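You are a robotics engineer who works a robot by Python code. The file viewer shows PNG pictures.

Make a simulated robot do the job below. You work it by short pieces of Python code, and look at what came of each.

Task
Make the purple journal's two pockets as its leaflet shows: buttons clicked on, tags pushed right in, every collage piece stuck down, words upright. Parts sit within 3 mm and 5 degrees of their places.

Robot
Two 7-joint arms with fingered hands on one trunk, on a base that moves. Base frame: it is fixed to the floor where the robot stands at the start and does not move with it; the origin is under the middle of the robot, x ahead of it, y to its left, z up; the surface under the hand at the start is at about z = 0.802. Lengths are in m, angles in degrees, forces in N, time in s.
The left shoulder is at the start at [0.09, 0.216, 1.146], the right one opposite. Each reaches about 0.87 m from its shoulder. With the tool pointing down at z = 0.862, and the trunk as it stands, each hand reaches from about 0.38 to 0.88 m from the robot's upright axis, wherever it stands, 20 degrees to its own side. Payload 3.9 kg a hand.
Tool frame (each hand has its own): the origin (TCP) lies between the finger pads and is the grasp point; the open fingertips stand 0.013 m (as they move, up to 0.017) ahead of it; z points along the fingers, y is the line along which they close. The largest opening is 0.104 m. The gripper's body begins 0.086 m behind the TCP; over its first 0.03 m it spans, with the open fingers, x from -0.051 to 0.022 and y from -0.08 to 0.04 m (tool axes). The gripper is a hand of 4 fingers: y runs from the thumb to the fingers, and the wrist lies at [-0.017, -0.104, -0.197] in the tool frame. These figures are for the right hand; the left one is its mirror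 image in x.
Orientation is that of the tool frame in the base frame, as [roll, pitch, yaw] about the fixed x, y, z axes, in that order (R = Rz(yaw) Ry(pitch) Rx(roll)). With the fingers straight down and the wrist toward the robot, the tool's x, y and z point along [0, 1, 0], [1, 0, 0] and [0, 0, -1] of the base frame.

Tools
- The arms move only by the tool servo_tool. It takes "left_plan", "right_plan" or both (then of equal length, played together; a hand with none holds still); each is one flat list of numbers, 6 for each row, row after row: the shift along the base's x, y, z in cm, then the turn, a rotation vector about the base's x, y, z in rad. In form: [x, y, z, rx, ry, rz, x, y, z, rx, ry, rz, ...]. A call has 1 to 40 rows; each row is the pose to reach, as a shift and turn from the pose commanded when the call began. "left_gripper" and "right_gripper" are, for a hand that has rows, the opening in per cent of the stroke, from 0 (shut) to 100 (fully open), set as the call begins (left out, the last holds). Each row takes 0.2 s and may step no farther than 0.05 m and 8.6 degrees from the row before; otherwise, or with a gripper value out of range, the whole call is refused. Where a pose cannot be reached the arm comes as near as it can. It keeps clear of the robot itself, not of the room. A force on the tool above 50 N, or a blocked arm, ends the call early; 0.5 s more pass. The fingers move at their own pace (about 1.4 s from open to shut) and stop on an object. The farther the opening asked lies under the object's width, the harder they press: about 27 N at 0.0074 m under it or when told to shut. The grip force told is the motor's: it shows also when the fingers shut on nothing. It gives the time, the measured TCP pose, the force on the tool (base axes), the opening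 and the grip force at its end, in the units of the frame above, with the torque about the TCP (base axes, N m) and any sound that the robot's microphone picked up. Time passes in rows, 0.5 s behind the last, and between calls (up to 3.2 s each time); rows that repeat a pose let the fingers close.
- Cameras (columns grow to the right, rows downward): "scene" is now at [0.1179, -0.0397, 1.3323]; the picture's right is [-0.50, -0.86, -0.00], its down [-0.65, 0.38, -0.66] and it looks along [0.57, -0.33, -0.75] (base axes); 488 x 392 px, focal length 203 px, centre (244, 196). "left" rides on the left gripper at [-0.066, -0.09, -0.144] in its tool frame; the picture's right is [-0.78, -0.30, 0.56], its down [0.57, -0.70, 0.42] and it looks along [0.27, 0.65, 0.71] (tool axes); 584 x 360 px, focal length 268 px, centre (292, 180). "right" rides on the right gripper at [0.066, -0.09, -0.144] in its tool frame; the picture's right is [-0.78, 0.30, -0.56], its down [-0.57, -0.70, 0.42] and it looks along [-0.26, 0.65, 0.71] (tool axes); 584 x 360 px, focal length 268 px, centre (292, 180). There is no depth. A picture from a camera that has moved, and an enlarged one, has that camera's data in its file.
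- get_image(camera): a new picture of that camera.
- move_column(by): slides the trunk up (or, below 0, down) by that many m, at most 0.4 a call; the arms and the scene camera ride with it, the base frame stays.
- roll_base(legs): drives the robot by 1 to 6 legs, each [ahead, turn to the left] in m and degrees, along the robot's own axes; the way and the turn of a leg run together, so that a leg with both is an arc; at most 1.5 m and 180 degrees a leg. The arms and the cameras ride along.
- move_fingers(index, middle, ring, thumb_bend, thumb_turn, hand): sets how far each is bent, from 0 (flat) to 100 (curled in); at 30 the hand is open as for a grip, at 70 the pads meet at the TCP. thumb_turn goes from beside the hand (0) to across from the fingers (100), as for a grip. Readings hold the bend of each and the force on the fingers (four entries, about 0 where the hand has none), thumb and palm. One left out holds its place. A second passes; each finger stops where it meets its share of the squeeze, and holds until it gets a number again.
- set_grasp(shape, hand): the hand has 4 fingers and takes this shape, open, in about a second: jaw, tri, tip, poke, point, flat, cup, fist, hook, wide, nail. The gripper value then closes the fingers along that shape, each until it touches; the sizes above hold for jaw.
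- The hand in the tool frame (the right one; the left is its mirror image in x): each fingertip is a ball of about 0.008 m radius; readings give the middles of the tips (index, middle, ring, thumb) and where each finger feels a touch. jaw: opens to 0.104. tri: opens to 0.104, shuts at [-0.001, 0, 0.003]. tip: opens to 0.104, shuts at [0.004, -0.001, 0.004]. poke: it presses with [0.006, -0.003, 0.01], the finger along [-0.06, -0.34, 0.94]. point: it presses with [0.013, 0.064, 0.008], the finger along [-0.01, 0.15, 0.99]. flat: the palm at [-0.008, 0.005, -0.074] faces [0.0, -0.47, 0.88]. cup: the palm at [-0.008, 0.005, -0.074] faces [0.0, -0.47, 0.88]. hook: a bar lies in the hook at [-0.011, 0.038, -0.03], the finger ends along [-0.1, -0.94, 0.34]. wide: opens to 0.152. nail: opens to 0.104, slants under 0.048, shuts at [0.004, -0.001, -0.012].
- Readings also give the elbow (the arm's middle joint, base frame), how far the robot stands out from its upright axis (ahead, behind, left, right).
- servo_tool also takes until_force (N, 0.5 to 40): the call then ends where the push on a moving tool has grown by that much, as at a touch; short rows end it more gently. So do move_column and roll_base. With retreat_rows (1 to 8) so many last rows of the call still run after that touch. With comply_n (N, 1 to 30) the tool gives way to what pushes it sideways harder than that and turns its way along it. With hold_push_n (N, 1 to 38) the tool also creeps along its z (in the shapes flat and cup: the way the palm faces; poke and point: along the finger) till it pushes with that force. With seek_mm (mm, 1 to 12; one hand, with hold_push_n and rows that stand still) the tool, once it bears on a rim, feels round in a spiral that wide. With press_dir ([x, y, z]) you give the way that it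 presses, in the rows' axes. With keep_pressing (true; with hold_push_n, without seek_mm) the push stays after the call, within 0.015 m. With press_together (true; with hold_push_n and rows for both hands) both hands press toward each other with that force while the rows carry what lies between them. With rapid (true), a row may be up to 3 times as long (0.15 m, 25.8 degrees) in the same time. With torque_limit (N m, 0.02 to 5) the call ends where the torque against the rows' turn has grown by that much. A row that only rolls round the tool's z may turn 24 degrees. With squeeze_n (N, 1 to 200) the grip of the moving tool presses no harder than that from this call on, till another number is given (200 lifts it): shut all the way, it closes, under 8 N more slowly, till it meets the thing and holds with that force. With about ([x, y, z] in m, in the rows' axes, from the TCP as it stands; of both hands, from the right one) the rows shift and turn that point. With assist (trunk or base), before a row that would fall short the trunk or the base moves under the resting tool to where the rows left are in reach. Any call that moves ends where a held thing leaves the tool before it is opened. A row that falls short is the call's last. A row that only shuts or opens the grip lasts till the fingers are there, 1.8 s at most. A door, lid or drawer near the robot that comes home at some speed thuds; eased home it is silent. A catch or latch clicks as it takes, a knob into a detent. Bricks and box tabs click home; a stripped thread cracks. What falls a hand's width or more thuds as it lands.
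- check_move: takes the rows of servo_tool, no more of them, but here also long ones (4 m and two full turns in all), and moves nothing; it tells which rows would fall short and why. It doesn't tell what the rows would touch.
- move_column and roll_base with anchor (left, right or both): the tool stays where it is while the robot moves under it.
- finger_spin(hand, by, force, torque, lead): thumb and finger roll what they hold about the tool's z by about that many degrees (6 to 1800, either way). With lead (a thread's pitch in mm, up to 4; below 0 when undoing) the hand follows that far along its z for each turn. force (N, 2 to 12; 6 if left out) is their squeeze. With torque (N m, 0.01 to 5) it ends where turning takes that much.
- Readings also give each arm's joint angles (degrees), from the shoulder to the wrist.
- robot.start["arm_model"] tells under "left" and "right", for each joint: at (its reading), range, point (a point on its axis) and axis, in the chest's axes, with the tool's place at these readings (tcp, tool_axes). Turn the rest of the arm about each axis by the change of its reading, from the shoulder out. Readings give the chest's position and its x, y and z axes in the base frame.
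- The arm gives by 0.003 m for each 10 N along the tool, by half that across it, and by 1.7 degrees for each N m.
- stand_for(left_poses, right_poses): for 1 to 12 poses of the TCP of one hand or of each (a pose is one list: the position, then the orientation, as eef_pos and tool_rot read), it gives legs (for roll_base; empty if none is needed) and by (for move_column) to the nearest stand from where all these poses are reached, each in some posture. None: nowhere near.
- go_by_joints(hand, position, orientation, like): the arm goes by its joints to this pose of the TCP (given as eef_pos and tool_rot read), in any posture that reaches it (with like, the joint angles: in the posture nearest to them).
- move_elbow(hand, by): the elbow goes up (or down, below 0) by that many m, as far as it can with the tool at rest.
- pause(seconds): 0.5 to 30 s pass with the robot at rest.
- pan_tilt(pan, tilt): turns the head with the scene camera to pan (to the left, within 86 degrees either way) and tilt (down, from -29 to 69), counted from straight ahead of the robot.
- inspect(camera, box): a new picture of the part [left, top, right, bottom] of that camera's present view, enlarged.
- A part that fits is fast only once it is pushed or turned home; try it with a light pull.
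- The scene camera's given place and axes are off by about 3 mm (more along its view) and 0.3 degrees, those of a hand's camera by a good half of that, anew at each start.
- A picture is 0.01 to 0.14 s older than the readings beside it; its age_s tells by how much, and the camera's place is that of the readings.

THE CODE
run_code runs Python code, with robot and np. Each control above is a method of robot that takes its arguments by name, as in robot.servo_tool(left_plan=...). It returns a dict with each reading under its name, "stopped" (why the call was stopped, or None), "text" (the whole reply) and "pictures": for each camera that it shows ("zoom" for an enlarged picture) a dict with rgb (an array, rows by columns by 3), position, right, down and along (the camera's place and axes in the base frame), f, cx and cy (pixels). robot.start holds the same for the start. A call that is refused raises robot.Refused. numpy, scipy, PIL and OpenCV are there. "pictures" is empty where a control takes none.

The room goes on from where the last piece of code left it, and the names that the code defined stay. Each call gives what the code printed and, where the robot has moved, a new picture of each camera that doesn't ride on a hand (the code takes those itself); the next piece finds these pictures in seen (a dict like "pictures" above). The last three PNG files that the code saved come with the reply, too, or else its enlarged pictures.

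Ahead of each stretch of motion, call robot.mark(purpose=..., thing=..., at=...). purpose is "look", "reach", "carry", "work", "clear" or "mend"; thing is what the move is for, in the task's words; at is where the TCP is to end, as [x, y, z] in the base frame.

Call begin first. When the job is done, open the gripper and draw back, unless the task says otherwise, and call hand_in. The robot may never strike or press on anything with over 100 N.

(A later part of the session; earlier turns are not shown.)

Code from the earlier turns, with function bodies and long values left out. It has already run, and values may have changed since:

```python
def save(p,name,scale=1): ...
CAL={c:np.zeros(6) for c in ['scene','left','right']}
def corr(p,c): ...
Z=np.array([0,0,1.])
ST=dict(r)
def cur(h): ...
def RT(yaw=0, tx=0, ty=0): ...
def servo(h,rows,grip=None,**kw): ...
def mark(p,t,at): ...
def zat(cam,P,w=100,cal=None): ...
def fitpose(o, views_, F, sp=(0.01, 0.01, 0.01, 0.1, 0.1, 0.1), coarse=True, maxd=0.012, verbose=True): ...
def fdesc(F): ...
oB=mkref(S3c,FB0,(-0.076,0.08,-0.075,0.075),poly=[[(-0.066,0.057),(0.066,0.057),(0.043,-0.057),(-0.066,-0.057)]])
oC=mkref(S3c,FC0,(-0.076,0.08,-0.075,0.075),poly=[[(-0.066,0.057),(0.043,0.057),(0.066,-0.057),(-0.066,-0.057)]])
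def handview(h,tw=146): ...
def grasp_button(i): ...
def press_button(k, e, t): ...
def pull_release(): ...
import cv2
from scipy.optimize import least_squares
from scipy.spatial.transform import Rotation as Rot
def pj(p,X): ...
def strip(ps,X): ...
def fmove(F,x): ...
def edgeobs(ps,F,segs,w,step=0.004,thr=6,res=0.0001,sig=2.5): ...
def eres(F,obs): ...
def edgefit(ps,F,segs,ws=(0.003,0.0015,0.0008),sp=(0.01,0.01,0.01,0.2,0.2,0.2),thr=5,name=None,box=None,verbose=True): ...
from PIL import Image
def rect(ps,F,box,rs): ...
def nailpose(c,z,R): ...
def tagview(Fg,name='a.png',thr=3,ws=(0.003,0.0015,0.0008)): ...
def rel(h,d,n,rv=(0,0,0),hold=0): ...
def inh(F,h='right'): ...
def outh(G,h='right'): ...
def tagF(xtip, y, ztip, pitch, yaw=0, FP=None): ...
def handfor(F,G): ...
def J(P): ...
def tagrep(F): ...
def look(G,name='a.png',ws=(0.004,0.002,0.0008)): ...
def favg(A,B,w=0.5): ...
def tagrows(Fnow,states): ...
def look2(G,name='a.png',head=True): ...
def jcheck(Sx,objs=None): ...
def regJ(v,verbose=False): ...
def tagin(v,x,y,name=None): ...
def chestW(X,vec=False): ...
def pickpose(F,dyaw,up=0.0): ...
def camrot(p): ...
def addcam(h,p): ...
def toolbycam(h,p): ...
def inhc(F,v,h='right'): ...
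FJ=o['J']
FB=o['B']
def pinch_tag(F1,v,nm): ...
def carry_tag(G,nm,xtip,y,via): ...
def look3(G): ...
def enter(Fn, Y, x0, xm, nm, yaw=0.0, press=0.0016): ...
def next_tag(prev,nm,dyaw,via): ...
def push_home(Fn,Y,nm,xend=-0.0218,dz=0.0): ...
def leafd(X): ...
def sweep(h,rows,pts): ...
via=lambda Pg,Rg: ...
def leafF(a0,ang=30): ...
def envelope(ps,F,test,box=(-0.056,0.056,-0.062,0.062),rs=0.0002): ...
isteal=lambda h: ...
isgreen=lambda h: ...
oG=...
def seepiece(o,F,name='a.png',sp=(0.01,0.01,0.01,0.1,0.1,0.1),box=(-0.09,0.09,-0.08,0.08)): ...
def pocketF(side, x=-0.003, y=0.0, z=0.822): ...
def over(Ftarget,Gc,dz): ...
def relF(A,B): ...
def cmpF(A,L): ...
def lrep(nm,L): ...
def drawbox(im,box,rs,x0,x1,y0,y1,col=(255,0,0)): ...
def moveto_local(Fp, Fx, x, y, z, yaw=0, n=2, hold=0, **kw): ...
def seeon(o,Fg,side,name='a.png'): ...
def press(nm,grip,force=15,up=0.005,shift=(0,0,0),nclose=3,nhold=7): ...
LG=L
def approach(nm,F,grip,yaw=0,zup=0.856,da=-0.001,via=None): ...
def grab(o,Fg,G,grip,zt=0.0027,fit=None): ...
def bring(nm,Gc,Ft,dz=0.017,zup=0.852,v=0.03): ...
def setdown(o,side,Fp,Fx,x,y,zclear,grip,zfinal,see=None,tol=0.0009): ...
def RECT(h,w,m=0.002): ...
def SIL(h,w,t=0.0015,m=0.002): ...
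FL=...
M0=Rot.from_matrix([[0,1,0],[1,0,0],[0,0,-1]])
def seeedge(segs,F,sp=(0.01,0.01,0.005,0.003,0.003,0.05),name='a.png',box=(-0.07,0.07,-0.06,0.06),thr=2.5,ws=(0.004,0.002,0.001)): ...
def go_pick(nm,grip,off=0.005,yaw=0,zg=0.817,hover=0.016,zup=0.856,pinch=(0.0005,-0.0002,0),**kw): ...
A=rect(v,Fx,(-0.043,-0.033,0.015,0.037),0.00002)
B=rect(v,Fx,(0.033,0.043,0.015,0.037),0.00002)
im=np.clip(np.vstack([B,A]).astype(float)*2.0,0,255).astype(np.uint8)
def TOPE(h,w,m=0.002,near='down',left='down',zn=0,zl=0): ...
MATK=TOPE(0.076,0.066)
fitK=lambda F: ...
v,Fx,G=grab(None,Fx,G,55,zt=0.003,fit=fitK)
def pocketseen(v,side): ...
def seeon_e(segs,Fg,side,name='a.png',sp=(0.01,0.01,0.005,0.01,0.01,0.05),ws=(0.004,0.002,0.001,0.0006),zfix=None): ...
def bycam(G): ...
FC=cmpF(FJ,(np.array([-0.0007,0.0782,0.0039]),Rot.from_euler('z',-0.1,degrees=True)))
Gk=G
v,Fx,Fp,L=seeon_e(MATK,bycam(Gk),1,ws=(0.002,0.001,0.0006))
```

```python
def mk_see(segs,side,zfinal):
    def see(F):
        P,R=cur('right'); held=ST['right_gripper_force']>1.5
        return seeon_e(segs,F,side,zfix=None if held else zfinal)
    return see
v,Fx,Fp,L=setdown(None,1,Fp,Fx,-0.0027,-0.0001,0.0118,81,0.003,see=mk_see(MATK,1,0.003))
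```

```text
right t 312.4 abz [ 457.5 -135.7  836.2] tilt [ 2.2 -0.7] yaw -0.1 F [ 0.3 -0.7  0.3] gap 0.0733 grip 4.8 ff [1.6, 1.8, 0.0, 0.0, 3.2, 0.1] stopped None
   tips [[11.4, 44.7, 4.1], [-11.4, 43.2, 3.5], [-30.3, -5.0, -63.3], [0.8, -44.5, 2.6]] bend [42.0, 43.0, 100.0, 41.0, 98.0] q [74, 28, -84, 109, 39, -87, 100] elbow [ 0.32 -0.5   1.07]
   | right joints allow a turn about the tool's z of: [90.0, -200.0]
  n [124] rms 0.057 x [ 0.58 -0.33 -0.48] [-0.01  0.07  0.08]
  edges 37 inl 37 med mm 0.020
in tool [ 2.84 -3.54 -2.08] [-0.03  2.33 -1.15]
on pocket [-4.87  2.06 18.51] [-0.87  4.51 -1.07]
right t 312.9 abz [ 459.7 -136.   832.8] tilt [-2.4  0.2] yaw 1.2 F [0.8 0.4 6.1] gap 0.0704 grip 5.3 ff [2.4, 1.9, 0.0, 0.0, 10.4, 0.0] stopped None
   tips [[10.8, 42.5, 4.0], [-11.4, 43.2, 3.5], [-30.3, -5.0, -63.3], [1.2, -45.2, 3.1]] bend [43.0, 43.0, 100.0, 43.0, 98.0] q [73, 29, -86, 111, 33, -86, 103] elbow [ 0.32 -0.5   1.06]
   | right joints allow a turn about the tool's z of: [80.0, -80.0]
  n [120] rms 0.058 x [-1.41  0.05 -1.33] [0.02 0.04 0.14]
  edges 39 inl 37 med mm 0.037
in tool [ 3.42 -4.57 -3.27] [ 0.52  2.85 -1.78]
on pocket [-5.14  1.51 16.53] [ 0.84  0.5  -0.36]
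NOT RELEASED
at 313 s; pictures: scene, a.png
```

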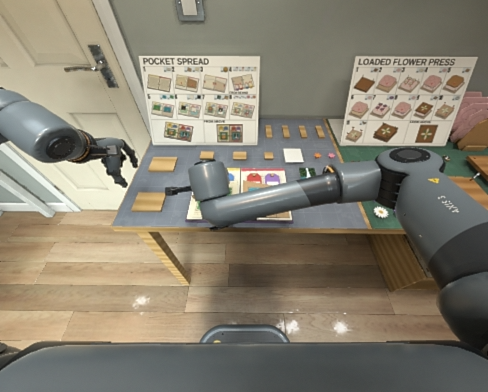

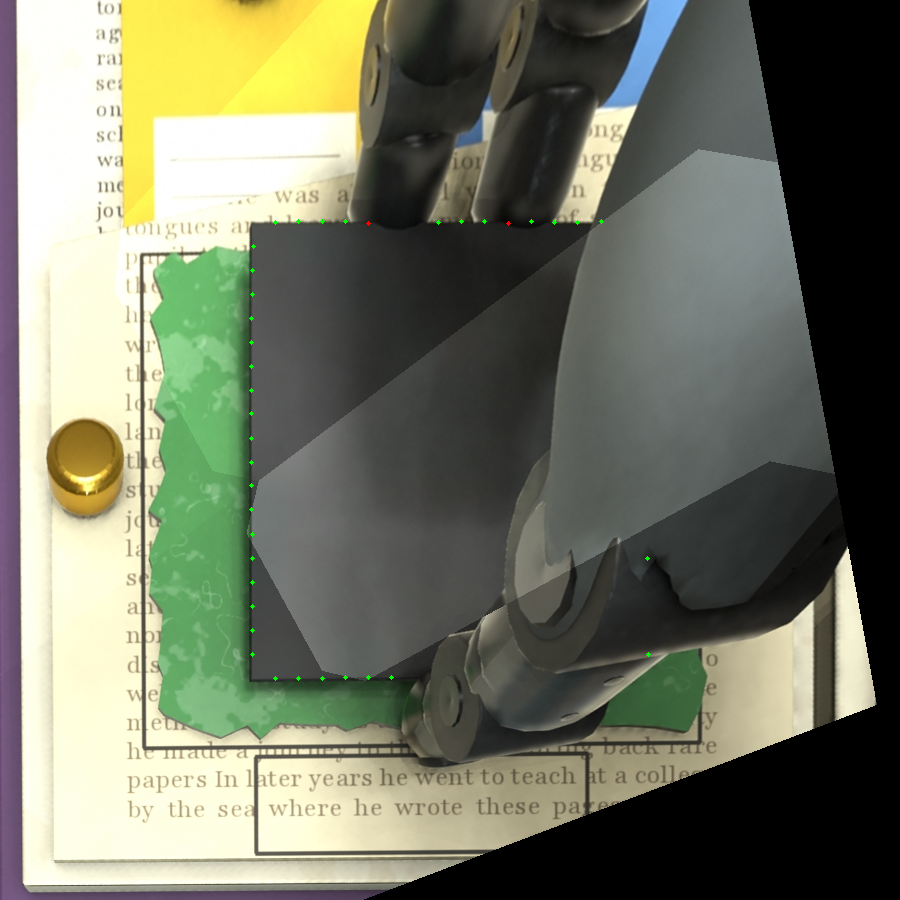

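```python
def overlay(p,Fs,h,w,name,scale=2):
    im=cv2.resize(p['rgb'],None,fx=scale,fy=scale,interpolation=cv2.INTER_CUBIC); im=np.clip(255*(im/255.)**0.7,0,255).astype(np.uint8)
    for F,col in zip(Fs,[(255,0,0),(0,255,255),(255,255,0)]):
        Q=np.array([[h/2,w/2,0],[h/2,-w/2,0],[-h/2,-w/2,0],[-h/2,w/2,0]]); uv,_=pj(p,F[0]+F[1].apply(Q))
        cv2.polylines(im,[np.round(uv*scale).astype(np.int32)],True,col,1)
    Image.fromarray(im).save(name)
pz=robot.inspect(camera='right',box=[180,130,400,340])['pictures']['zoom']; pz=corr(pz,CAL['right'])
overlay(pz,[bycam(Gk),Fx],0.076,0.066,'a.png',3)
pl=robot.get_image(camera='left')['pictures']['left']; save(pl,'b.png',2)
ps=zat('scene',Fx[0],70); 
ps=ps[0] if isinstance(ps,list) else ps
overlay(ps,[bycam(Gk),Fx],0.076,0.066,'c.png',2)
print([l for l in ST['text'].split('\n') if 'right' in l])
```

```text
['right_eef_pos: [0.436, -0.1993, 0.8328]', 'right_tool_rot: [177.6, -0.2, 83.1]', 'right_wrist_force: [0.9, 0.3, 6.1]', 'right_torque: [0.11, 0.3, -0.02]', 'right_finger_gap: 0.0704', 'right_gripper_force: 5.3', 'right_shape: tri', 'right_bend: [43.0, 43.0, 100.0, 43.0, 98.0]', 'right_finger forces: [2.4, 1.9, 0.0, 0.0, 10.4, 0.0]', 'right_fingertips: [[0.0108, 0.0425, 0.004], [-0.0114, 0.0432, 0.0035], [-0.0303, -0.005, -0.0633], [0.0012, -0.0452, 0.0031]]', 'right_touch: [[0.011, 0.0373, 0.0034], [-0.011, 0.0365, 0.0041], -, [0.0041, -0.0463, 0.009]]', 'right_joint angles: [72.6, 29.3, -86.4, 110.9, 32.7, -85.5, 102.6]', 'right_elbow: [0.2444, -0.5399, 1.0609]', "right joints allow a turn about the tool's z of: [80.0, -80.0]"]
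at 313 s; pictures: a.png, b.png, c.png
```

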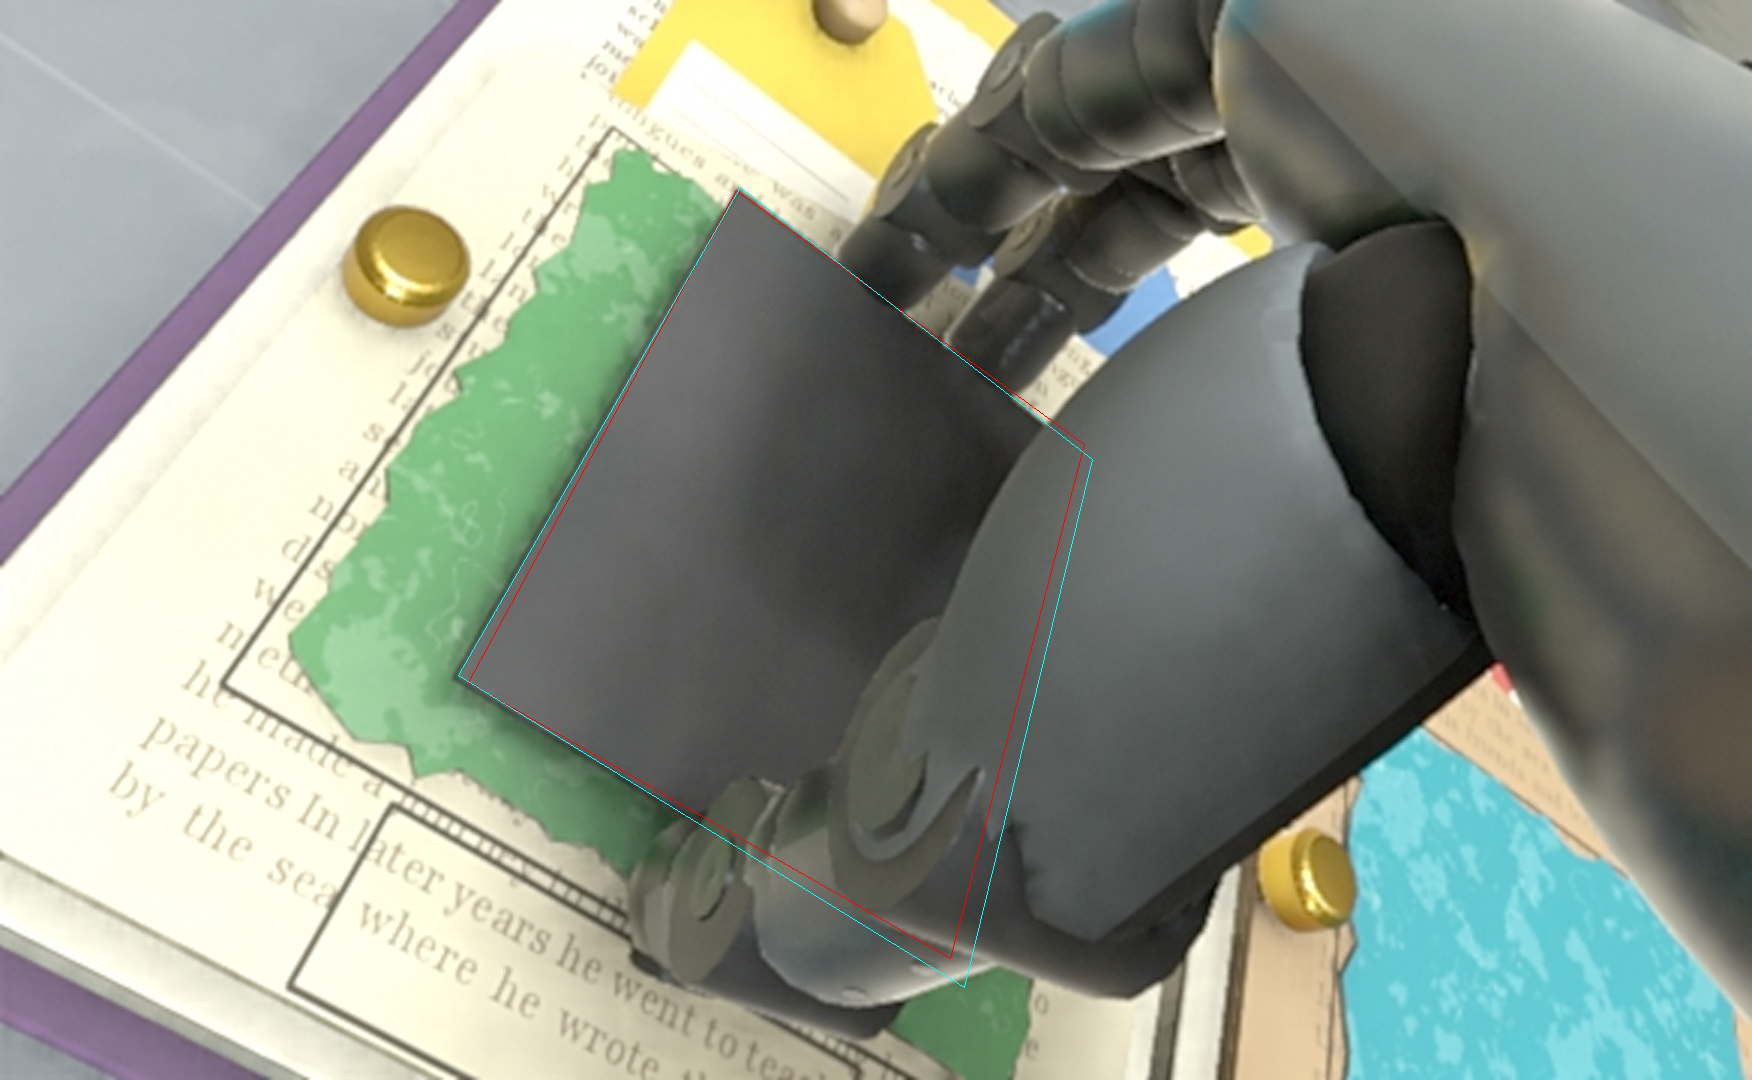

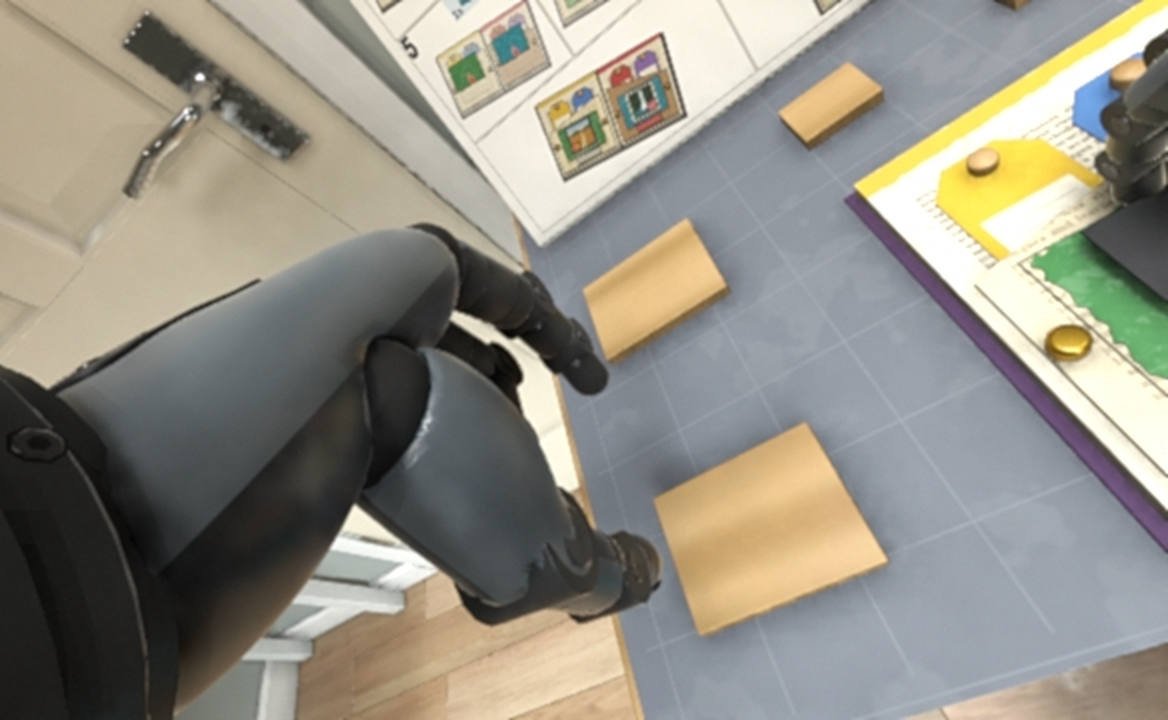

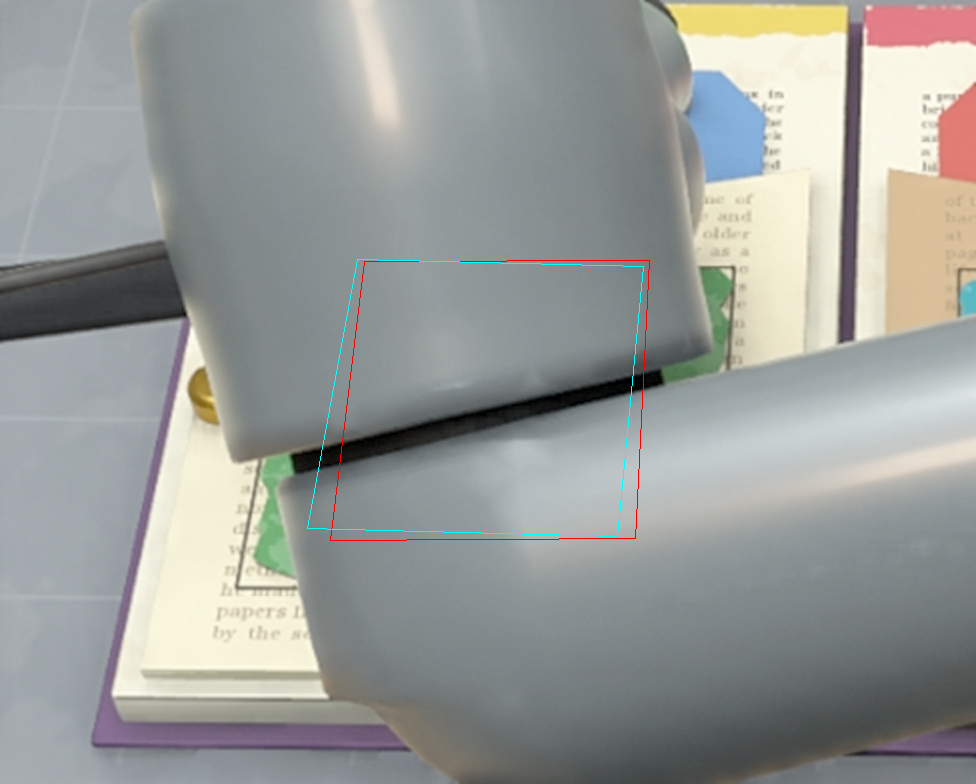

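```python
def edgefit3(ps,F,segs,ws=(0.004,0.002,0.001,0.0006),thr=2.5,name=None,box=(-0.075,0.075,-0.075,0.075),free=(0,1,5)):
    F0=F; free=list(free); sc=np.array([1e-3]*3+[1e-2]*3)[free]; p=np.zeros(len(free))
    def full(p): x=np.zeros(6); x[free]=p; return x
    for w in ws:
        obs=edgeobs(ps,fmove(F0,full(p)),segs,w,thr=thr)
        p=least_squares(lambda p:eres(fmove(F0,full(p)),obs)/0.00015,p,loss='cauchy',f_scale=max(1,w/0.001),x_scale=sc).x
    Fn=fmove(F0,full(p)); r=eres(Fn,obs); N=np.array([o[3] for o in obs]); Cc=np.array([o[2] for o in obs])
    far=(abs(N[:,0])>0.9)&(Cc[:,0]>0); near=(abs(N[:,0])>0.9)&(Cc[:,0]<0)
    print('  edges',len(r),'inl',(abs(r)<0.0003).sum(),'med mm %.3f'%(1000*np.median(abs(r))),'far/near res',np.round(1000*np.median(r[far]),2) if far.any() else None,np.round(1000*np.median(r[near]),2) if near.any() else None)
    if name:
        rs=max(box[1]-box[0],box[3]-box[2])/900; im=rect(ps,Fn,box,rs)
        for o,ri in zip(obs,r):
            q=o[2]+ri*o[3]; cv2.circle(im,(int((box[3]-q[1])/rs),int((box[1]-q[0])/rs)),2,(0,255,0) if abs(ri)<0.0003 else (255,0,0),-1)
        Image.fromarray(im).save(name)
    return Fn
def see_held(segs,G,side,name='a.png'):
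    v=handview('right'); addcam('right',v[0]); Fp=pocketseen(v,side)
    Fx=edgefit3(v,cmpF(toolbycam('right',v[0]),G),segs,ws=(0.003,0.0015,0.0007),name=name)
    Gn=inhc(Fx,v); print('in tool',np.round(Gn[0]*1000,2),np.round((M0.inv()*Gn[1]).as_euler('xyz',degrees=True),2)); L=relF(Fp,Fx); lrep('on pocket',L)
    return v,Fx,Fp,L,Gn
def see_lying(segs,Lg,z,side,name='a.png'):
    v=handview('right'); addcam('right',v[0]); Fp=pocketseen(v,side)
    Fx=edgefit3(v,cmpF(Fp,(np.array([Lg[0][0],Lg[0][1],z]),Rot.from_euler('z',Lg[1].as_euler('xyz')[2]))),segs,name=name)
    L=relF(Fp,Fx); lrep('lies at',L); return v,Fx,Fp,L
v,Fx,Fp,L,G=see_held(MATK,Gk,1)
Fg=fitpose(oG,[v],cmpF(Fp,LG),sp=(0.01,0.01,0.00005,0.0003,0.0003,0.1)); lrep('green',relF(Fp,Fg))
```

```text
n [120] rms 0.063 x [-1.41  0.05 -1.33] [0.02 0.05 0.13]
  edges 37 inl 32 med mm 0.036 far/near res -0.01 0.02
in tool [ 2.07 -1.15  3.45] [ 0.29 -0.62 -1.1 ]
on pocket [-1.41  0.28  9.96] [ 0.58 -2.98  0.3 ]
  n [85] rms 0.068 x [-0.01 -0.03 -0.03] [-0.    0.01  0.01]
green [-2.1  -0.75  1.72] [-0.09 -0.2   0.38]
at 313 s; pictures: a.png
```

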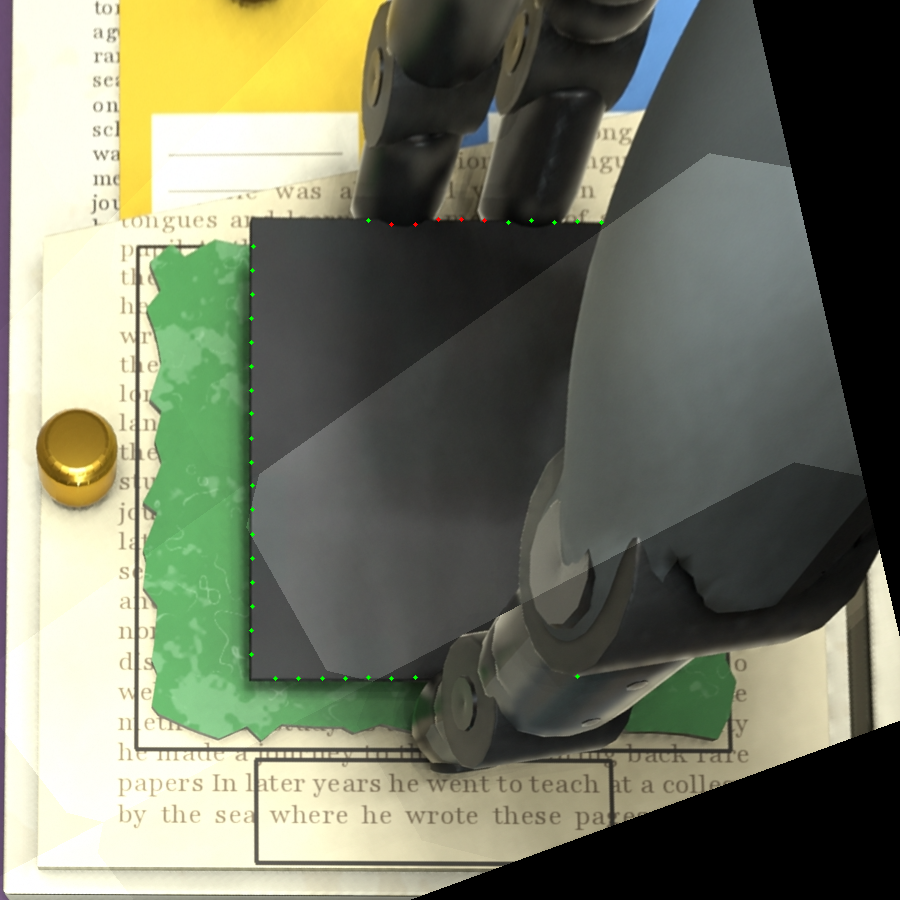

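```python
mark('mend','black mat',cur('right')[0]+0.003*Z)
r=moveto_local(Fp,Fx,-0.0027,-0.0001,0.0118+0.002,n=2)
v,Fx,Fp,L,G=see_held(MATK,G,1)
print([l for l in ST['text'].split('\n') if 'touch' in l])
```

```text
right t 313.7 abz [ 459.4 -135.6  834.2] tilt [-1.5  0.1] yaw 1.0 F [-2.4  0.2  1.2] gap 0.0621 grip 5.5 ff [0.1, 1.6, 0.1, 0.0, 3.4, 0.1] stopped stopped in row 2 (right hand): the held thing left the tool; the commanded pose is now the measured one
   tips [[9.5, 37.4, 3.9], [-11.2, 38.3, 3.4], [-30.3, -5.0, -63.3], [0.2, -40.0, 2.9]] bend [48.0, 46.0, 100.0, 45.0, 100.0] q [73, 29, -86, 111, 34, -86, 102] elbow [ 0.32 -0.5   1.06]
   | right joints allow a turn about the tool's z of: [80.0, -250.0]
   | stopped in row 2 (right hand): the held thing left the tool; the commanded pose is now the measured one
  n [143] rms 0.076 x [-0.27 -0.76  0.35] [0.06 0.17 0.07]
  edges 38 inl 30 med mm 0.040 far/near res 0.26 -0.04
in tool [ 2.29 -1.62  3.45] [ 0.3  -0.61 -1.64]
on pocket [-4.48  1.21 10.16] [ 0.47 -2.15 -0.37]
['right_touch: [-, [-0.0067, 0.0384, 0.012], -, [-0.003, -0.0411, 0.0107]]']
at 314 s; pictures: scene, a.png
```

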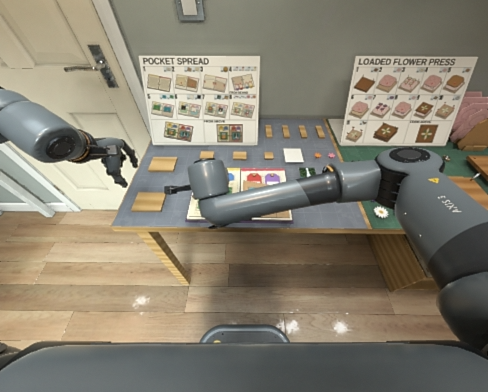

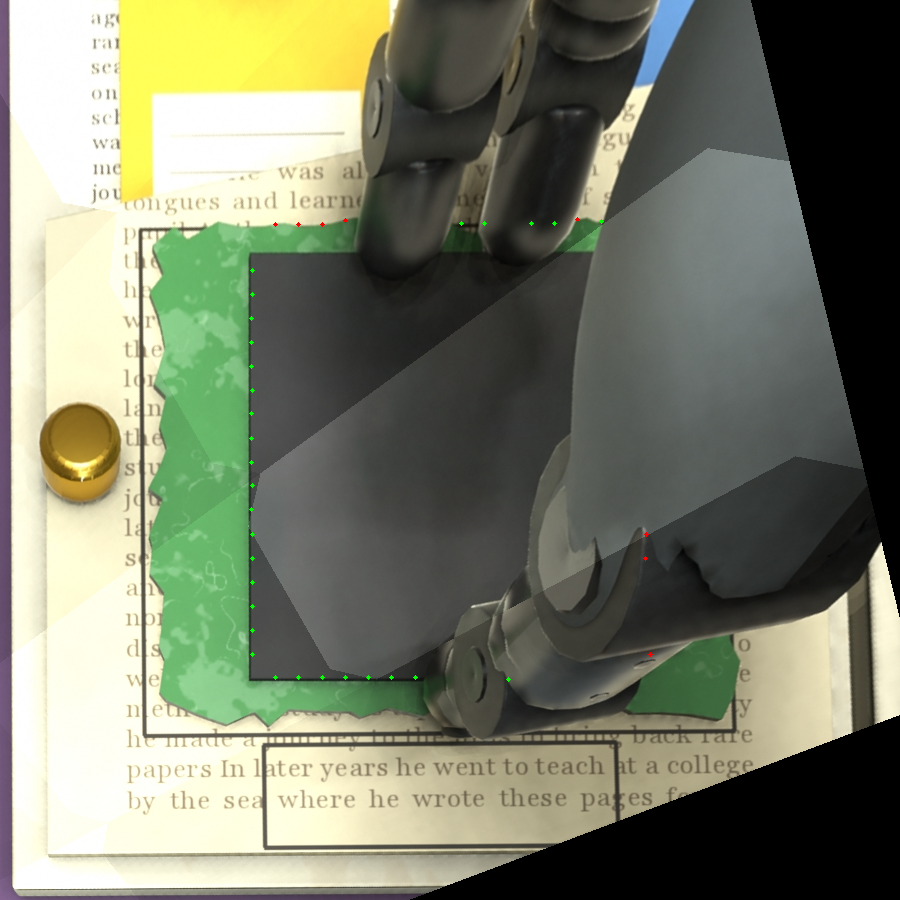

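```python
v,Fx,Fp,L=see_lying(MATK,(np.array([-0.002,0.0,0]),Rot.identity()),0.003,1)
Fg=fitpose(oG,[v],cmpF(Fp,LG),sp=(0.01,0.01,0.00005,0.0003,0.0003,0.1)); lrep('green',relF(Fp,Fg))
```

```text
n [141] rms 0.07 x [-0.27 -0.76  0.36] [0.07 0.17 0.08]
  edges 39 inl 39 med mm 0.064 far/near res -0.08 0.19
lies at [-2.19 -0.11  3.  ] [ 0.    0.   -0.66]
  n [79] rms 0.07 x [ 0.02  0.   -0.01] [0.   0.   0.04]
green [-2.06 -0.72  1.74] [-0.08 -0.21  0.41]
at 314 s; pictures: a.png
```

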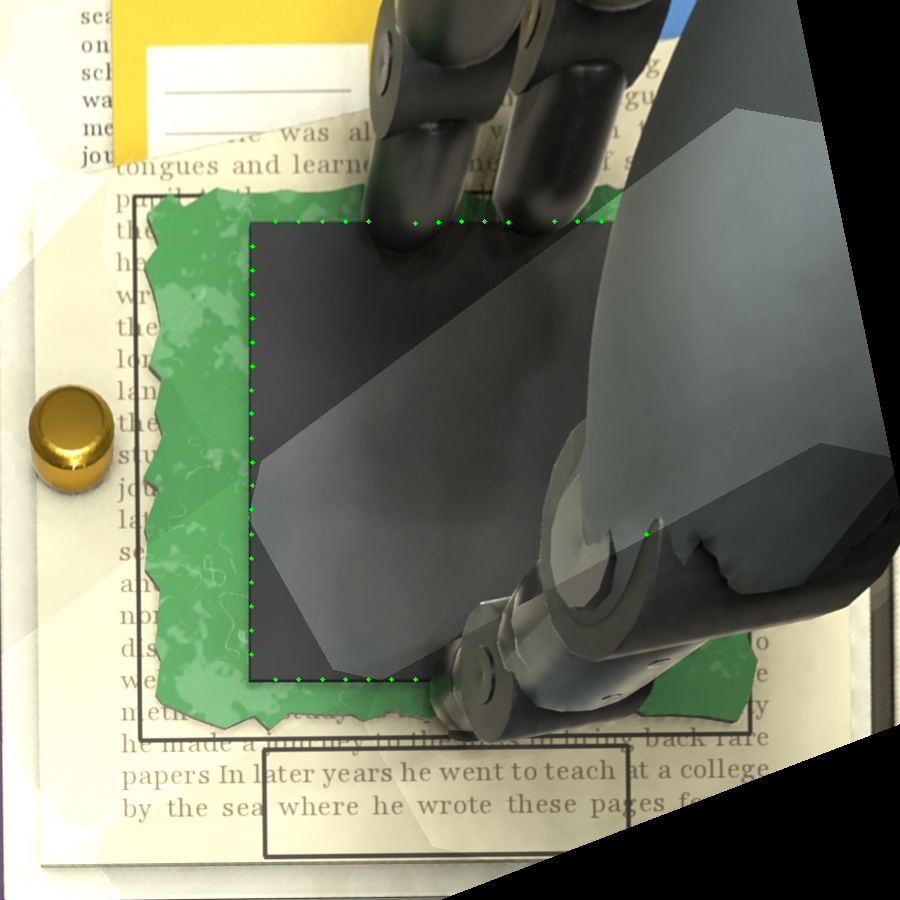

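```python
LK=L
def press(nm,grip,force=15,up=0.005,level=True,nhold=7,shift=(0,0,0)):
    P,R=cur('right'); mark('work',nm,P+np.array(shift))
    servo('right',rel('right',up*Z,1))
    rv=(RT(0)*R.inv()).as_rotvec()*[1,1,0] if level else np.zeros(3)
    servo('right',rel('right',np.array(shift,float),2,rv),grip=grip,squeeze_n=200)
    r=servo('right',rel('right',[0,0,0],nhold),hold_push_n=force)
    print([l for l in r['text'].split('\n') if 'right_touch' in l or 'right_mean' in l or 'heard' in l])
    return r
r=press('black mat',36,up=0.004)
v,Fx,Fp,L=see_lying(MATK,LK,0.003,1); LK=L
```

```text
right t 314.7 abz [ 459.2 -135.7  836.4] tilt [-1.5  0.1] yaw 1.0 F [-0.7  0.4  0.5] gap 0.0574 grip 0.1 ff [0.0, 0.0, 0.0, 0.1, 0.0, 0.1] stopped stopped in row 1 (right hand): the held thing left the tool; the commanded pose is now the measured one
   tips [[9.8, 36.5, 3.7], [-11.5, 35.3, 4.0], [-30.2, -7.3, -53.9], [0.1, -36.7, 3.3]] bend [48.0, 48.0, 95.0, 48.0, 100.0] q [73, 29, -86, 111, 34, -86, 102] elbow [ 0.32 -0.51  1.06]
   | right joints allow a turn about the tool's z of: [80.0, -250.0]
   | stopped in row 1 (right hand): the held thing left the tool; the commanded pose is now the measured one
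right t 315.5 abz [ 458.9 -135.5  836.3] tilt [-0.2  0.1] yaw 0.9 F [ 0.5  0.7 -0.7] gap 0.0405 grip 0.9 ff [0.0, 0.0, 0.0, 0.0, 0.0, 0.0] stopped None
   tips [[9.0, 26.7, 4.5], [-10.5, 27.7, 4.3], [-30.2, -7.3, -53.9], [0.2, -29.2, 3.3]] bend [55.0, 55.0, 95.0, 53.0, 100.0] q [73, 29, -85, 111, 36, -86, 101] elbow [ 0.32 -0.5   1.06]
   | right joints allow a turn about the tool's z of: [90.0, -240.0]
right t 317.1 abz [ 459.8 -135.7  836. ] tilt [-0.4  0.3] yaw 1.0 F [ 1.4 -0.7 16.3] gap 0.0354 grip 0.1 ff [3.9, 1.7, 0.1, 0.1, 10.5, 0.0] stopped None
   tips [[9.2, 25.8, 3.8], [-11.8, 26.2, 4.8], [-30.2, -7.3, -53.9], [-0.9, -25.9, 3.4]] bend [56.0, 56.0, 95.0, 56.0, 100.0] q [72, 29, -85, 110, 35, -85, 101] elbow [ 0.32 -0.5   1.06]
   | right joints allow a turn about the tool's z of: [90.0, -240.0]
['right_mean force: [0.52, -0.29, 12.96]', 'right_touch: [[0.0139, 0.0273, 0.0127], [-0.0133, 0.0236, 0.0124], -, [0.0049, -0.0297, 0.0124]]']
  n [149] rms 0.056 x [0.46 0.74 0.48] [0.01 0.13 0.03]
  edges 44 inl 41 med mm 0.025 far/near res -0.04 0.02
lies at [-3.75  0.17  3.  ] [ 0.    0.   -0.99]
at 317 s; pictures: scene, a.png
```

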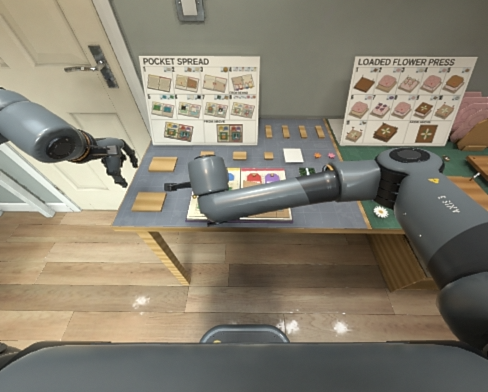

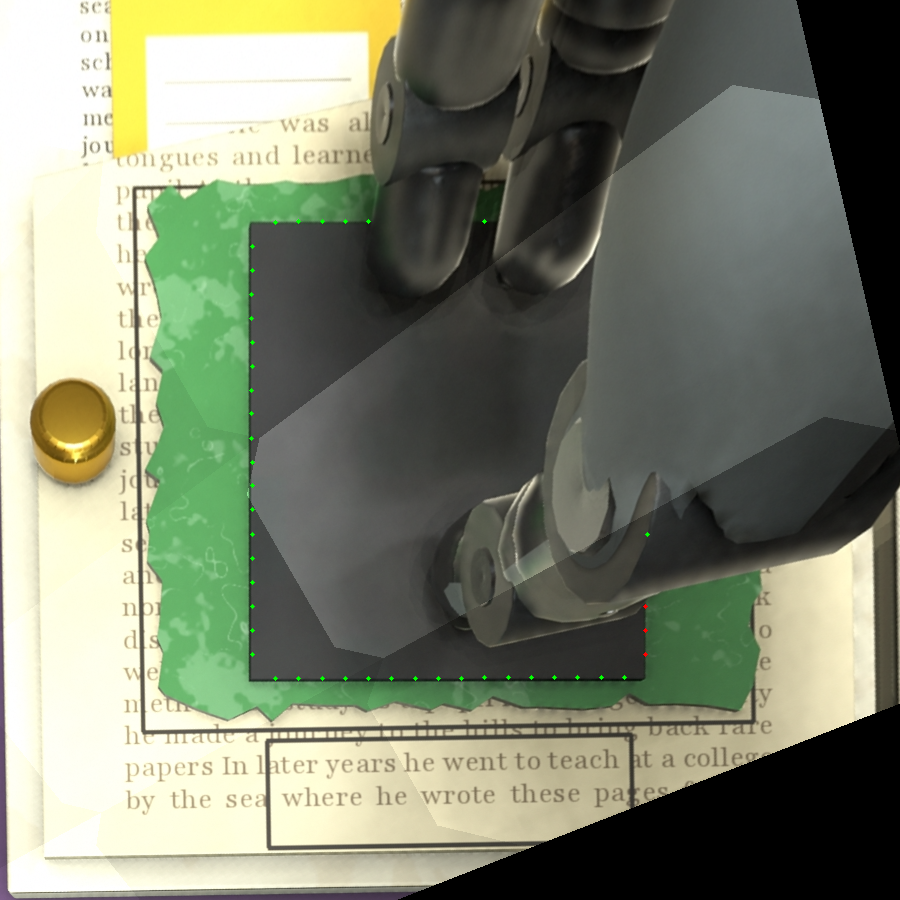

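```python
def see_stand(segs,F,name='a.png',ws=(0.004,0.002,0.001,0.0006),free=(0,1,2,5)):
    v=handview('right'); addcam('right',v[0]); F=(F[0],Rot.from_euler('z',F[1].as_euler('xyz')[2]))
    Fx=edgefit3(v,F,segs,ws=ws,name=name,free=free); G=inhc(Fx,v)
    print('piece',np.round(fdesc(Fx),2),'in tool',np.round(G[0]*1000,2),np.round((M0.inv()*G[1]).as_euler('xyz',degrees=True),2)); return v,Fx,G
r=go_pick('white mat',81,off=0.009)
MATW=TOPE(0.076,0.066,zn=-0.0015,zl=-0.0015)
v,Fx,G=see_stand(MATW,FL['white mat'])
A=rect(v,Fx,(-0.043,-0.033,0.015,0.037),0.00002); B=rect(v,Fx,(0.033,0.043,0.015,0.037),0.00002)
im=np.vstack([B,A])
for yy in (250,750): cv2.line(im,(0,yy),(60,yy),(255,0,0),1)
cv2.line(im,(200,480),(200,520),(255,0,0),1)
Image.fromarray(im).save('b.png')
print(np.round(A[200:340:5,500:900].mean((1,2))))
```

```text
right t 320.0 abz [ 670.7 -412.4  830.9] tilt [ 0.2 -0.2] yaw -0.0 F [0.7 0.1 0. ] gap 0.0835 grip 0.0 ff [0.0, 0.0, 0.0, 0.1, 0.1, 0.0] stopped None
   tips [[10.9, 50.3, 3.5], [-11.6, 50.0, 4.2], [-30.2, -7.3, -53.9], [-0.2, -51.2, 3.2]] bend [37.0, 37.0, 95.0, 38.0, 98.0] q [68, 54, -78, 86, 51, -52, 62] elbow [ 0.28 -0.62  1.09]
   | right joints allow a turn about the tool's z of: [90.0, -80.0]
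  edges 45 inl 45 med mm 0.017 far/near res 0.0 0.01
piece [ 671.27 -410.35  813.06    0.      0.     -0.22] in tool [ 1.04  0.5  18.36] [ 0.11 -0.27 -0.32]
[213. 213. 213. 213. 212. 212. 211. 211. 211. 213. 218. 217. 201. 170. 146. 134. 118.  89.  67.  60.  62.  63.  64.  65.  67.  69.  71.  73.]
at 320 s; pictures: scene, a.png, b.png
```

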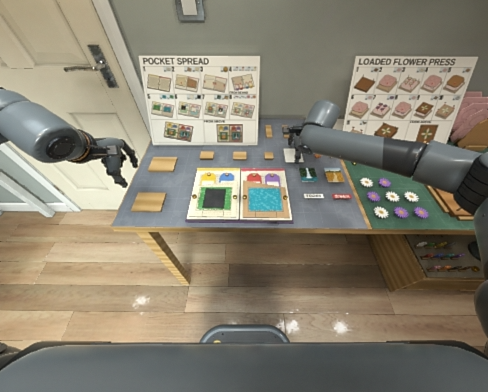

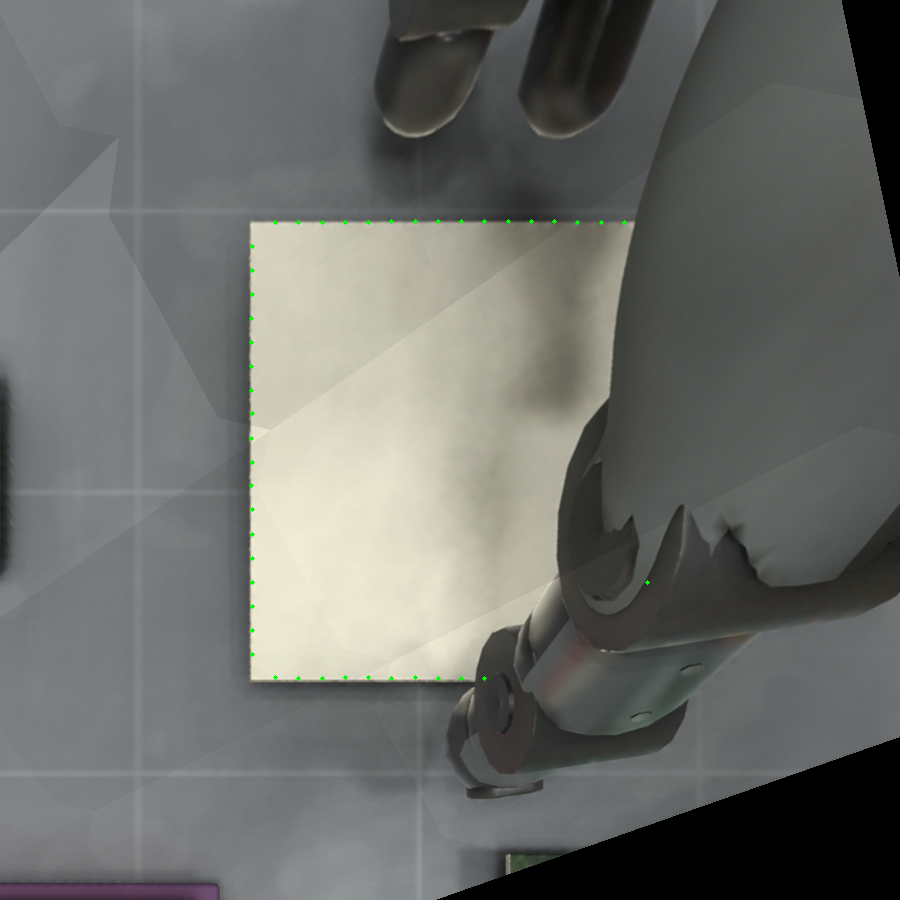

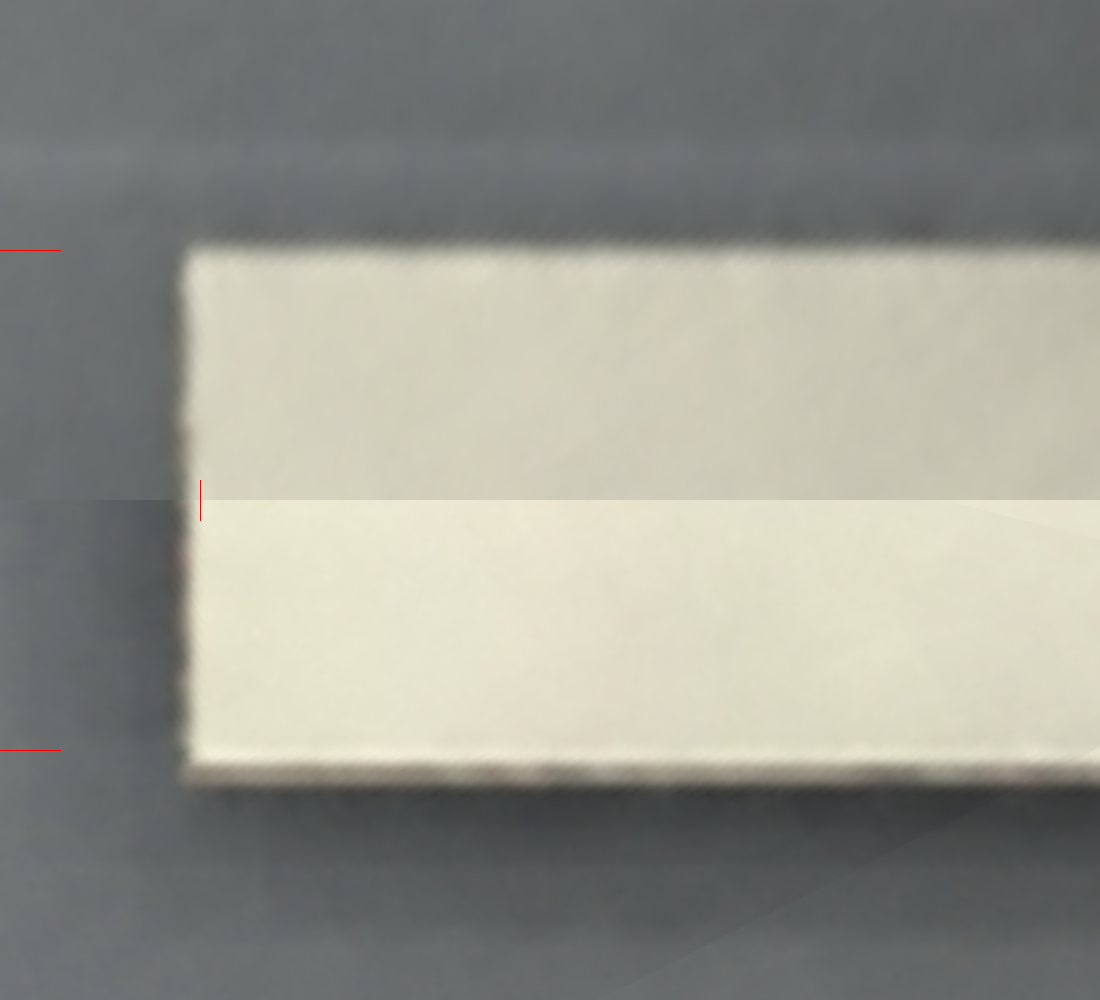

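```python
MATW=TOPE(0.076,0.066,zn=-0.00075,zl=-0.0005)
fitW=lambda F:see_stand(MATW,F)
v,Fx,G=fitW(Fx)
v,Fx,G=grab(None,Fx,G,60,zt=0.0018,fit=fitW)
print([l for l in ST['text'].split('\n') if 'right_touch' in l])
```

```text
edges 45 inl 45 med mm 0.015 far/near res -0.0 0.01
piece [ 670.89 -410.08  813.55    0.      0.     -0.22] in tool [ 1.33  0.12 17.88] [ 0.11 -0.27 -0.32]
right t 320.9 abz [ 671.9 -411.2  817.5] tilt [ 0.2 -0.2] yaw -0.1 F [-0.2 -0.4  0.4] gap 0.0835 grip 0.1 ff [0.1, 0.0, 0.0, 0.1, 0.0, 0.1] stopped None
   tips [[10.9, 50.3, 3.5], [-11.6, 50.0, 4.2], [-30.2, -7.3, -53.9], [-0.2, -51.2, 3.2]] bend [37.0, 37.0, 95.0, 38.0, 98.0] q [67, 53, -79, 85, 49, -51, 63] elbow [ 0.28 -0.62  1.09]
   | right joints allow a turn about the tool's z of: [90.0, -80.0]
  edges 43 inl 42 med mm 0.024 far/near res 0.0 0.02
piece [ 671.   -411.18  814.62    0.      0.     -0.22] in tool [-0.01 -0.91  2.7 ] [ 0.14 -0.18 -0.23]
right t 322.4 abz [ 671.1 -411.6  814.9] tilt [ 0.2 -0.2] yaw -0.0 F [-0.2  0.7 -0.3] gap 0.0757 grip 5.3 ff [2.2, 1.7, 0.1, 0.1, 3.8, 0.0] stopped None
   tips [[10.8, 43.9, 4.5], [-10.5, 45.3, 3.9], [-29.7, -7.1, -61.9], [0.0, -44.1, 3.0]] bend [42.0, 42.0, 100.0, 41.0, 99.0] q [66, 53, -79, 85, 49, -51, 63] elbow [ 0.28 -0.62  1.08]
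   | right joints allow a turn about the tool's z of: [90.0, -80.0]
  edges 39 inl 37 med mm 0.052 far/near res -0.01 0.0
piece [ 671.25 -410.35  816.47    0.      0.     -0.02] in tool [ 0.48 -0.73 -1.27] [ 0.16 -0.2  -0.14]
['right_touch: [[0.012, 0.0389, 0.0021], [-0.011, 0.0392, 0.0033], -, [0.0, -0.0368, 0.0022]]']
at 322 s; pictures: scene, a.png
```

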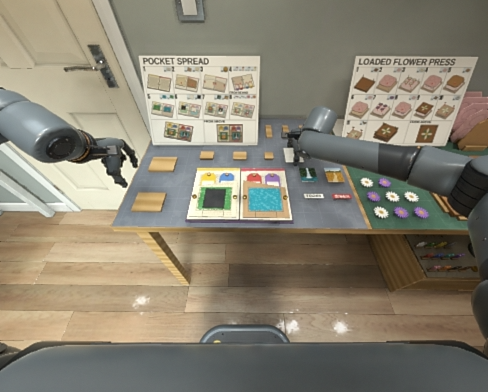

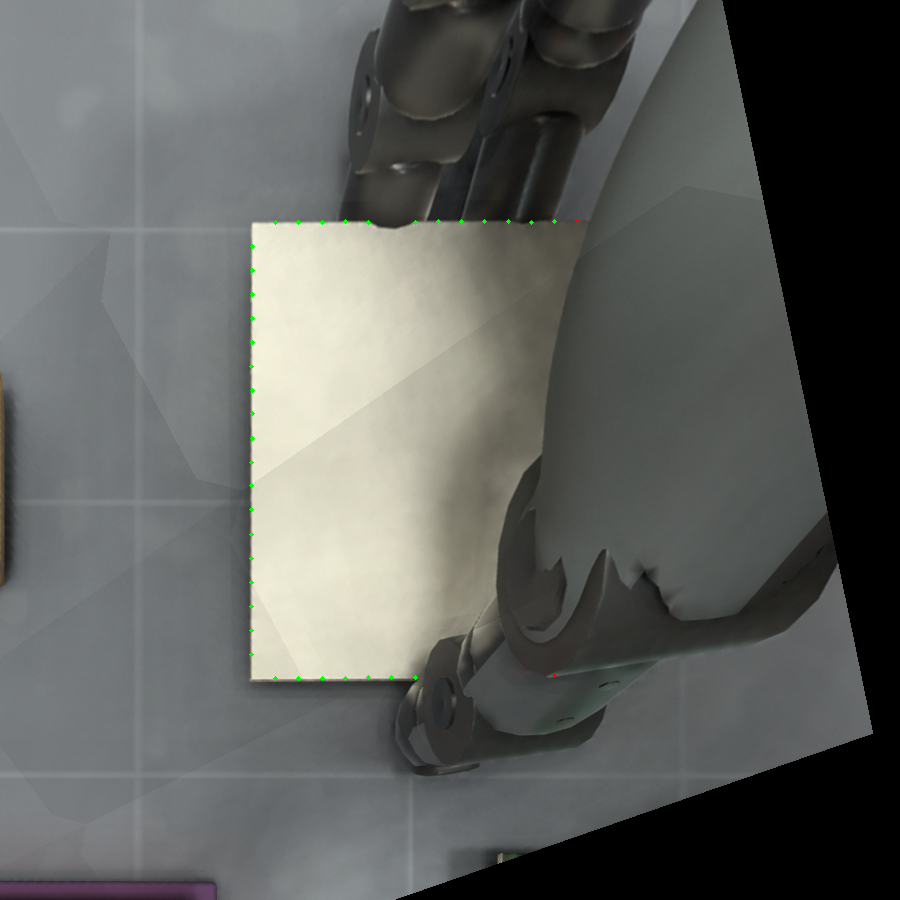

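```python
MATW3=[s for i,s in enumerate(MATW) if i!=3]
F6=edgefit3(v,Fx,MATW3,ws=(0.001,0.0006,0.0005),free=range(6)); G6=inhc(F6,v); print(np.round(G6[0]*1000,2),np.round((M0.inv()*G6[1]).as_euler('xyz',degrees=True),2))
for fr in [(0,1,2,3,5),(0,1,2,4,5)]:
    F5=edgefit3(v,Fx,MATW3,ws=(0.001,0.0006,0.0005),free=fr); G5=inhc(F5,v); print(fr,np.round(G5[0]*1000,2),np.round((M0.inv()*G5[1]).as_euler('xyz',degrees=True),2))
ps=zat('scene',Fx[0],50); ps=ps[0] if isinstance(ps,list) else ps
overlay(ps,[F6,FL['white mat']],0.076,0.066,'a.png',2)
```

```text
edges 41 inl 40 med mm 0.015 far/near res -0.01 -0.0
[-0.6   1.92  3.86] [ 0.5  -3.7   0.51]
  edges 39 inl 39 med mm 0.019 far/near res 0.01 0.01
(0, 1, 2, 3, 5) [ 0.44 -0.76 -1.35] [-0.28 -0.2  -0.25]
  edges 39 inl 39 med mm 0.014 far/near res -0.01 0.0
(0, 1, 2, 4, 5) [-0.26  1.04  2.11] [ 0.15 -2.48  0.25]
at 322 s; pictures: a.png
```

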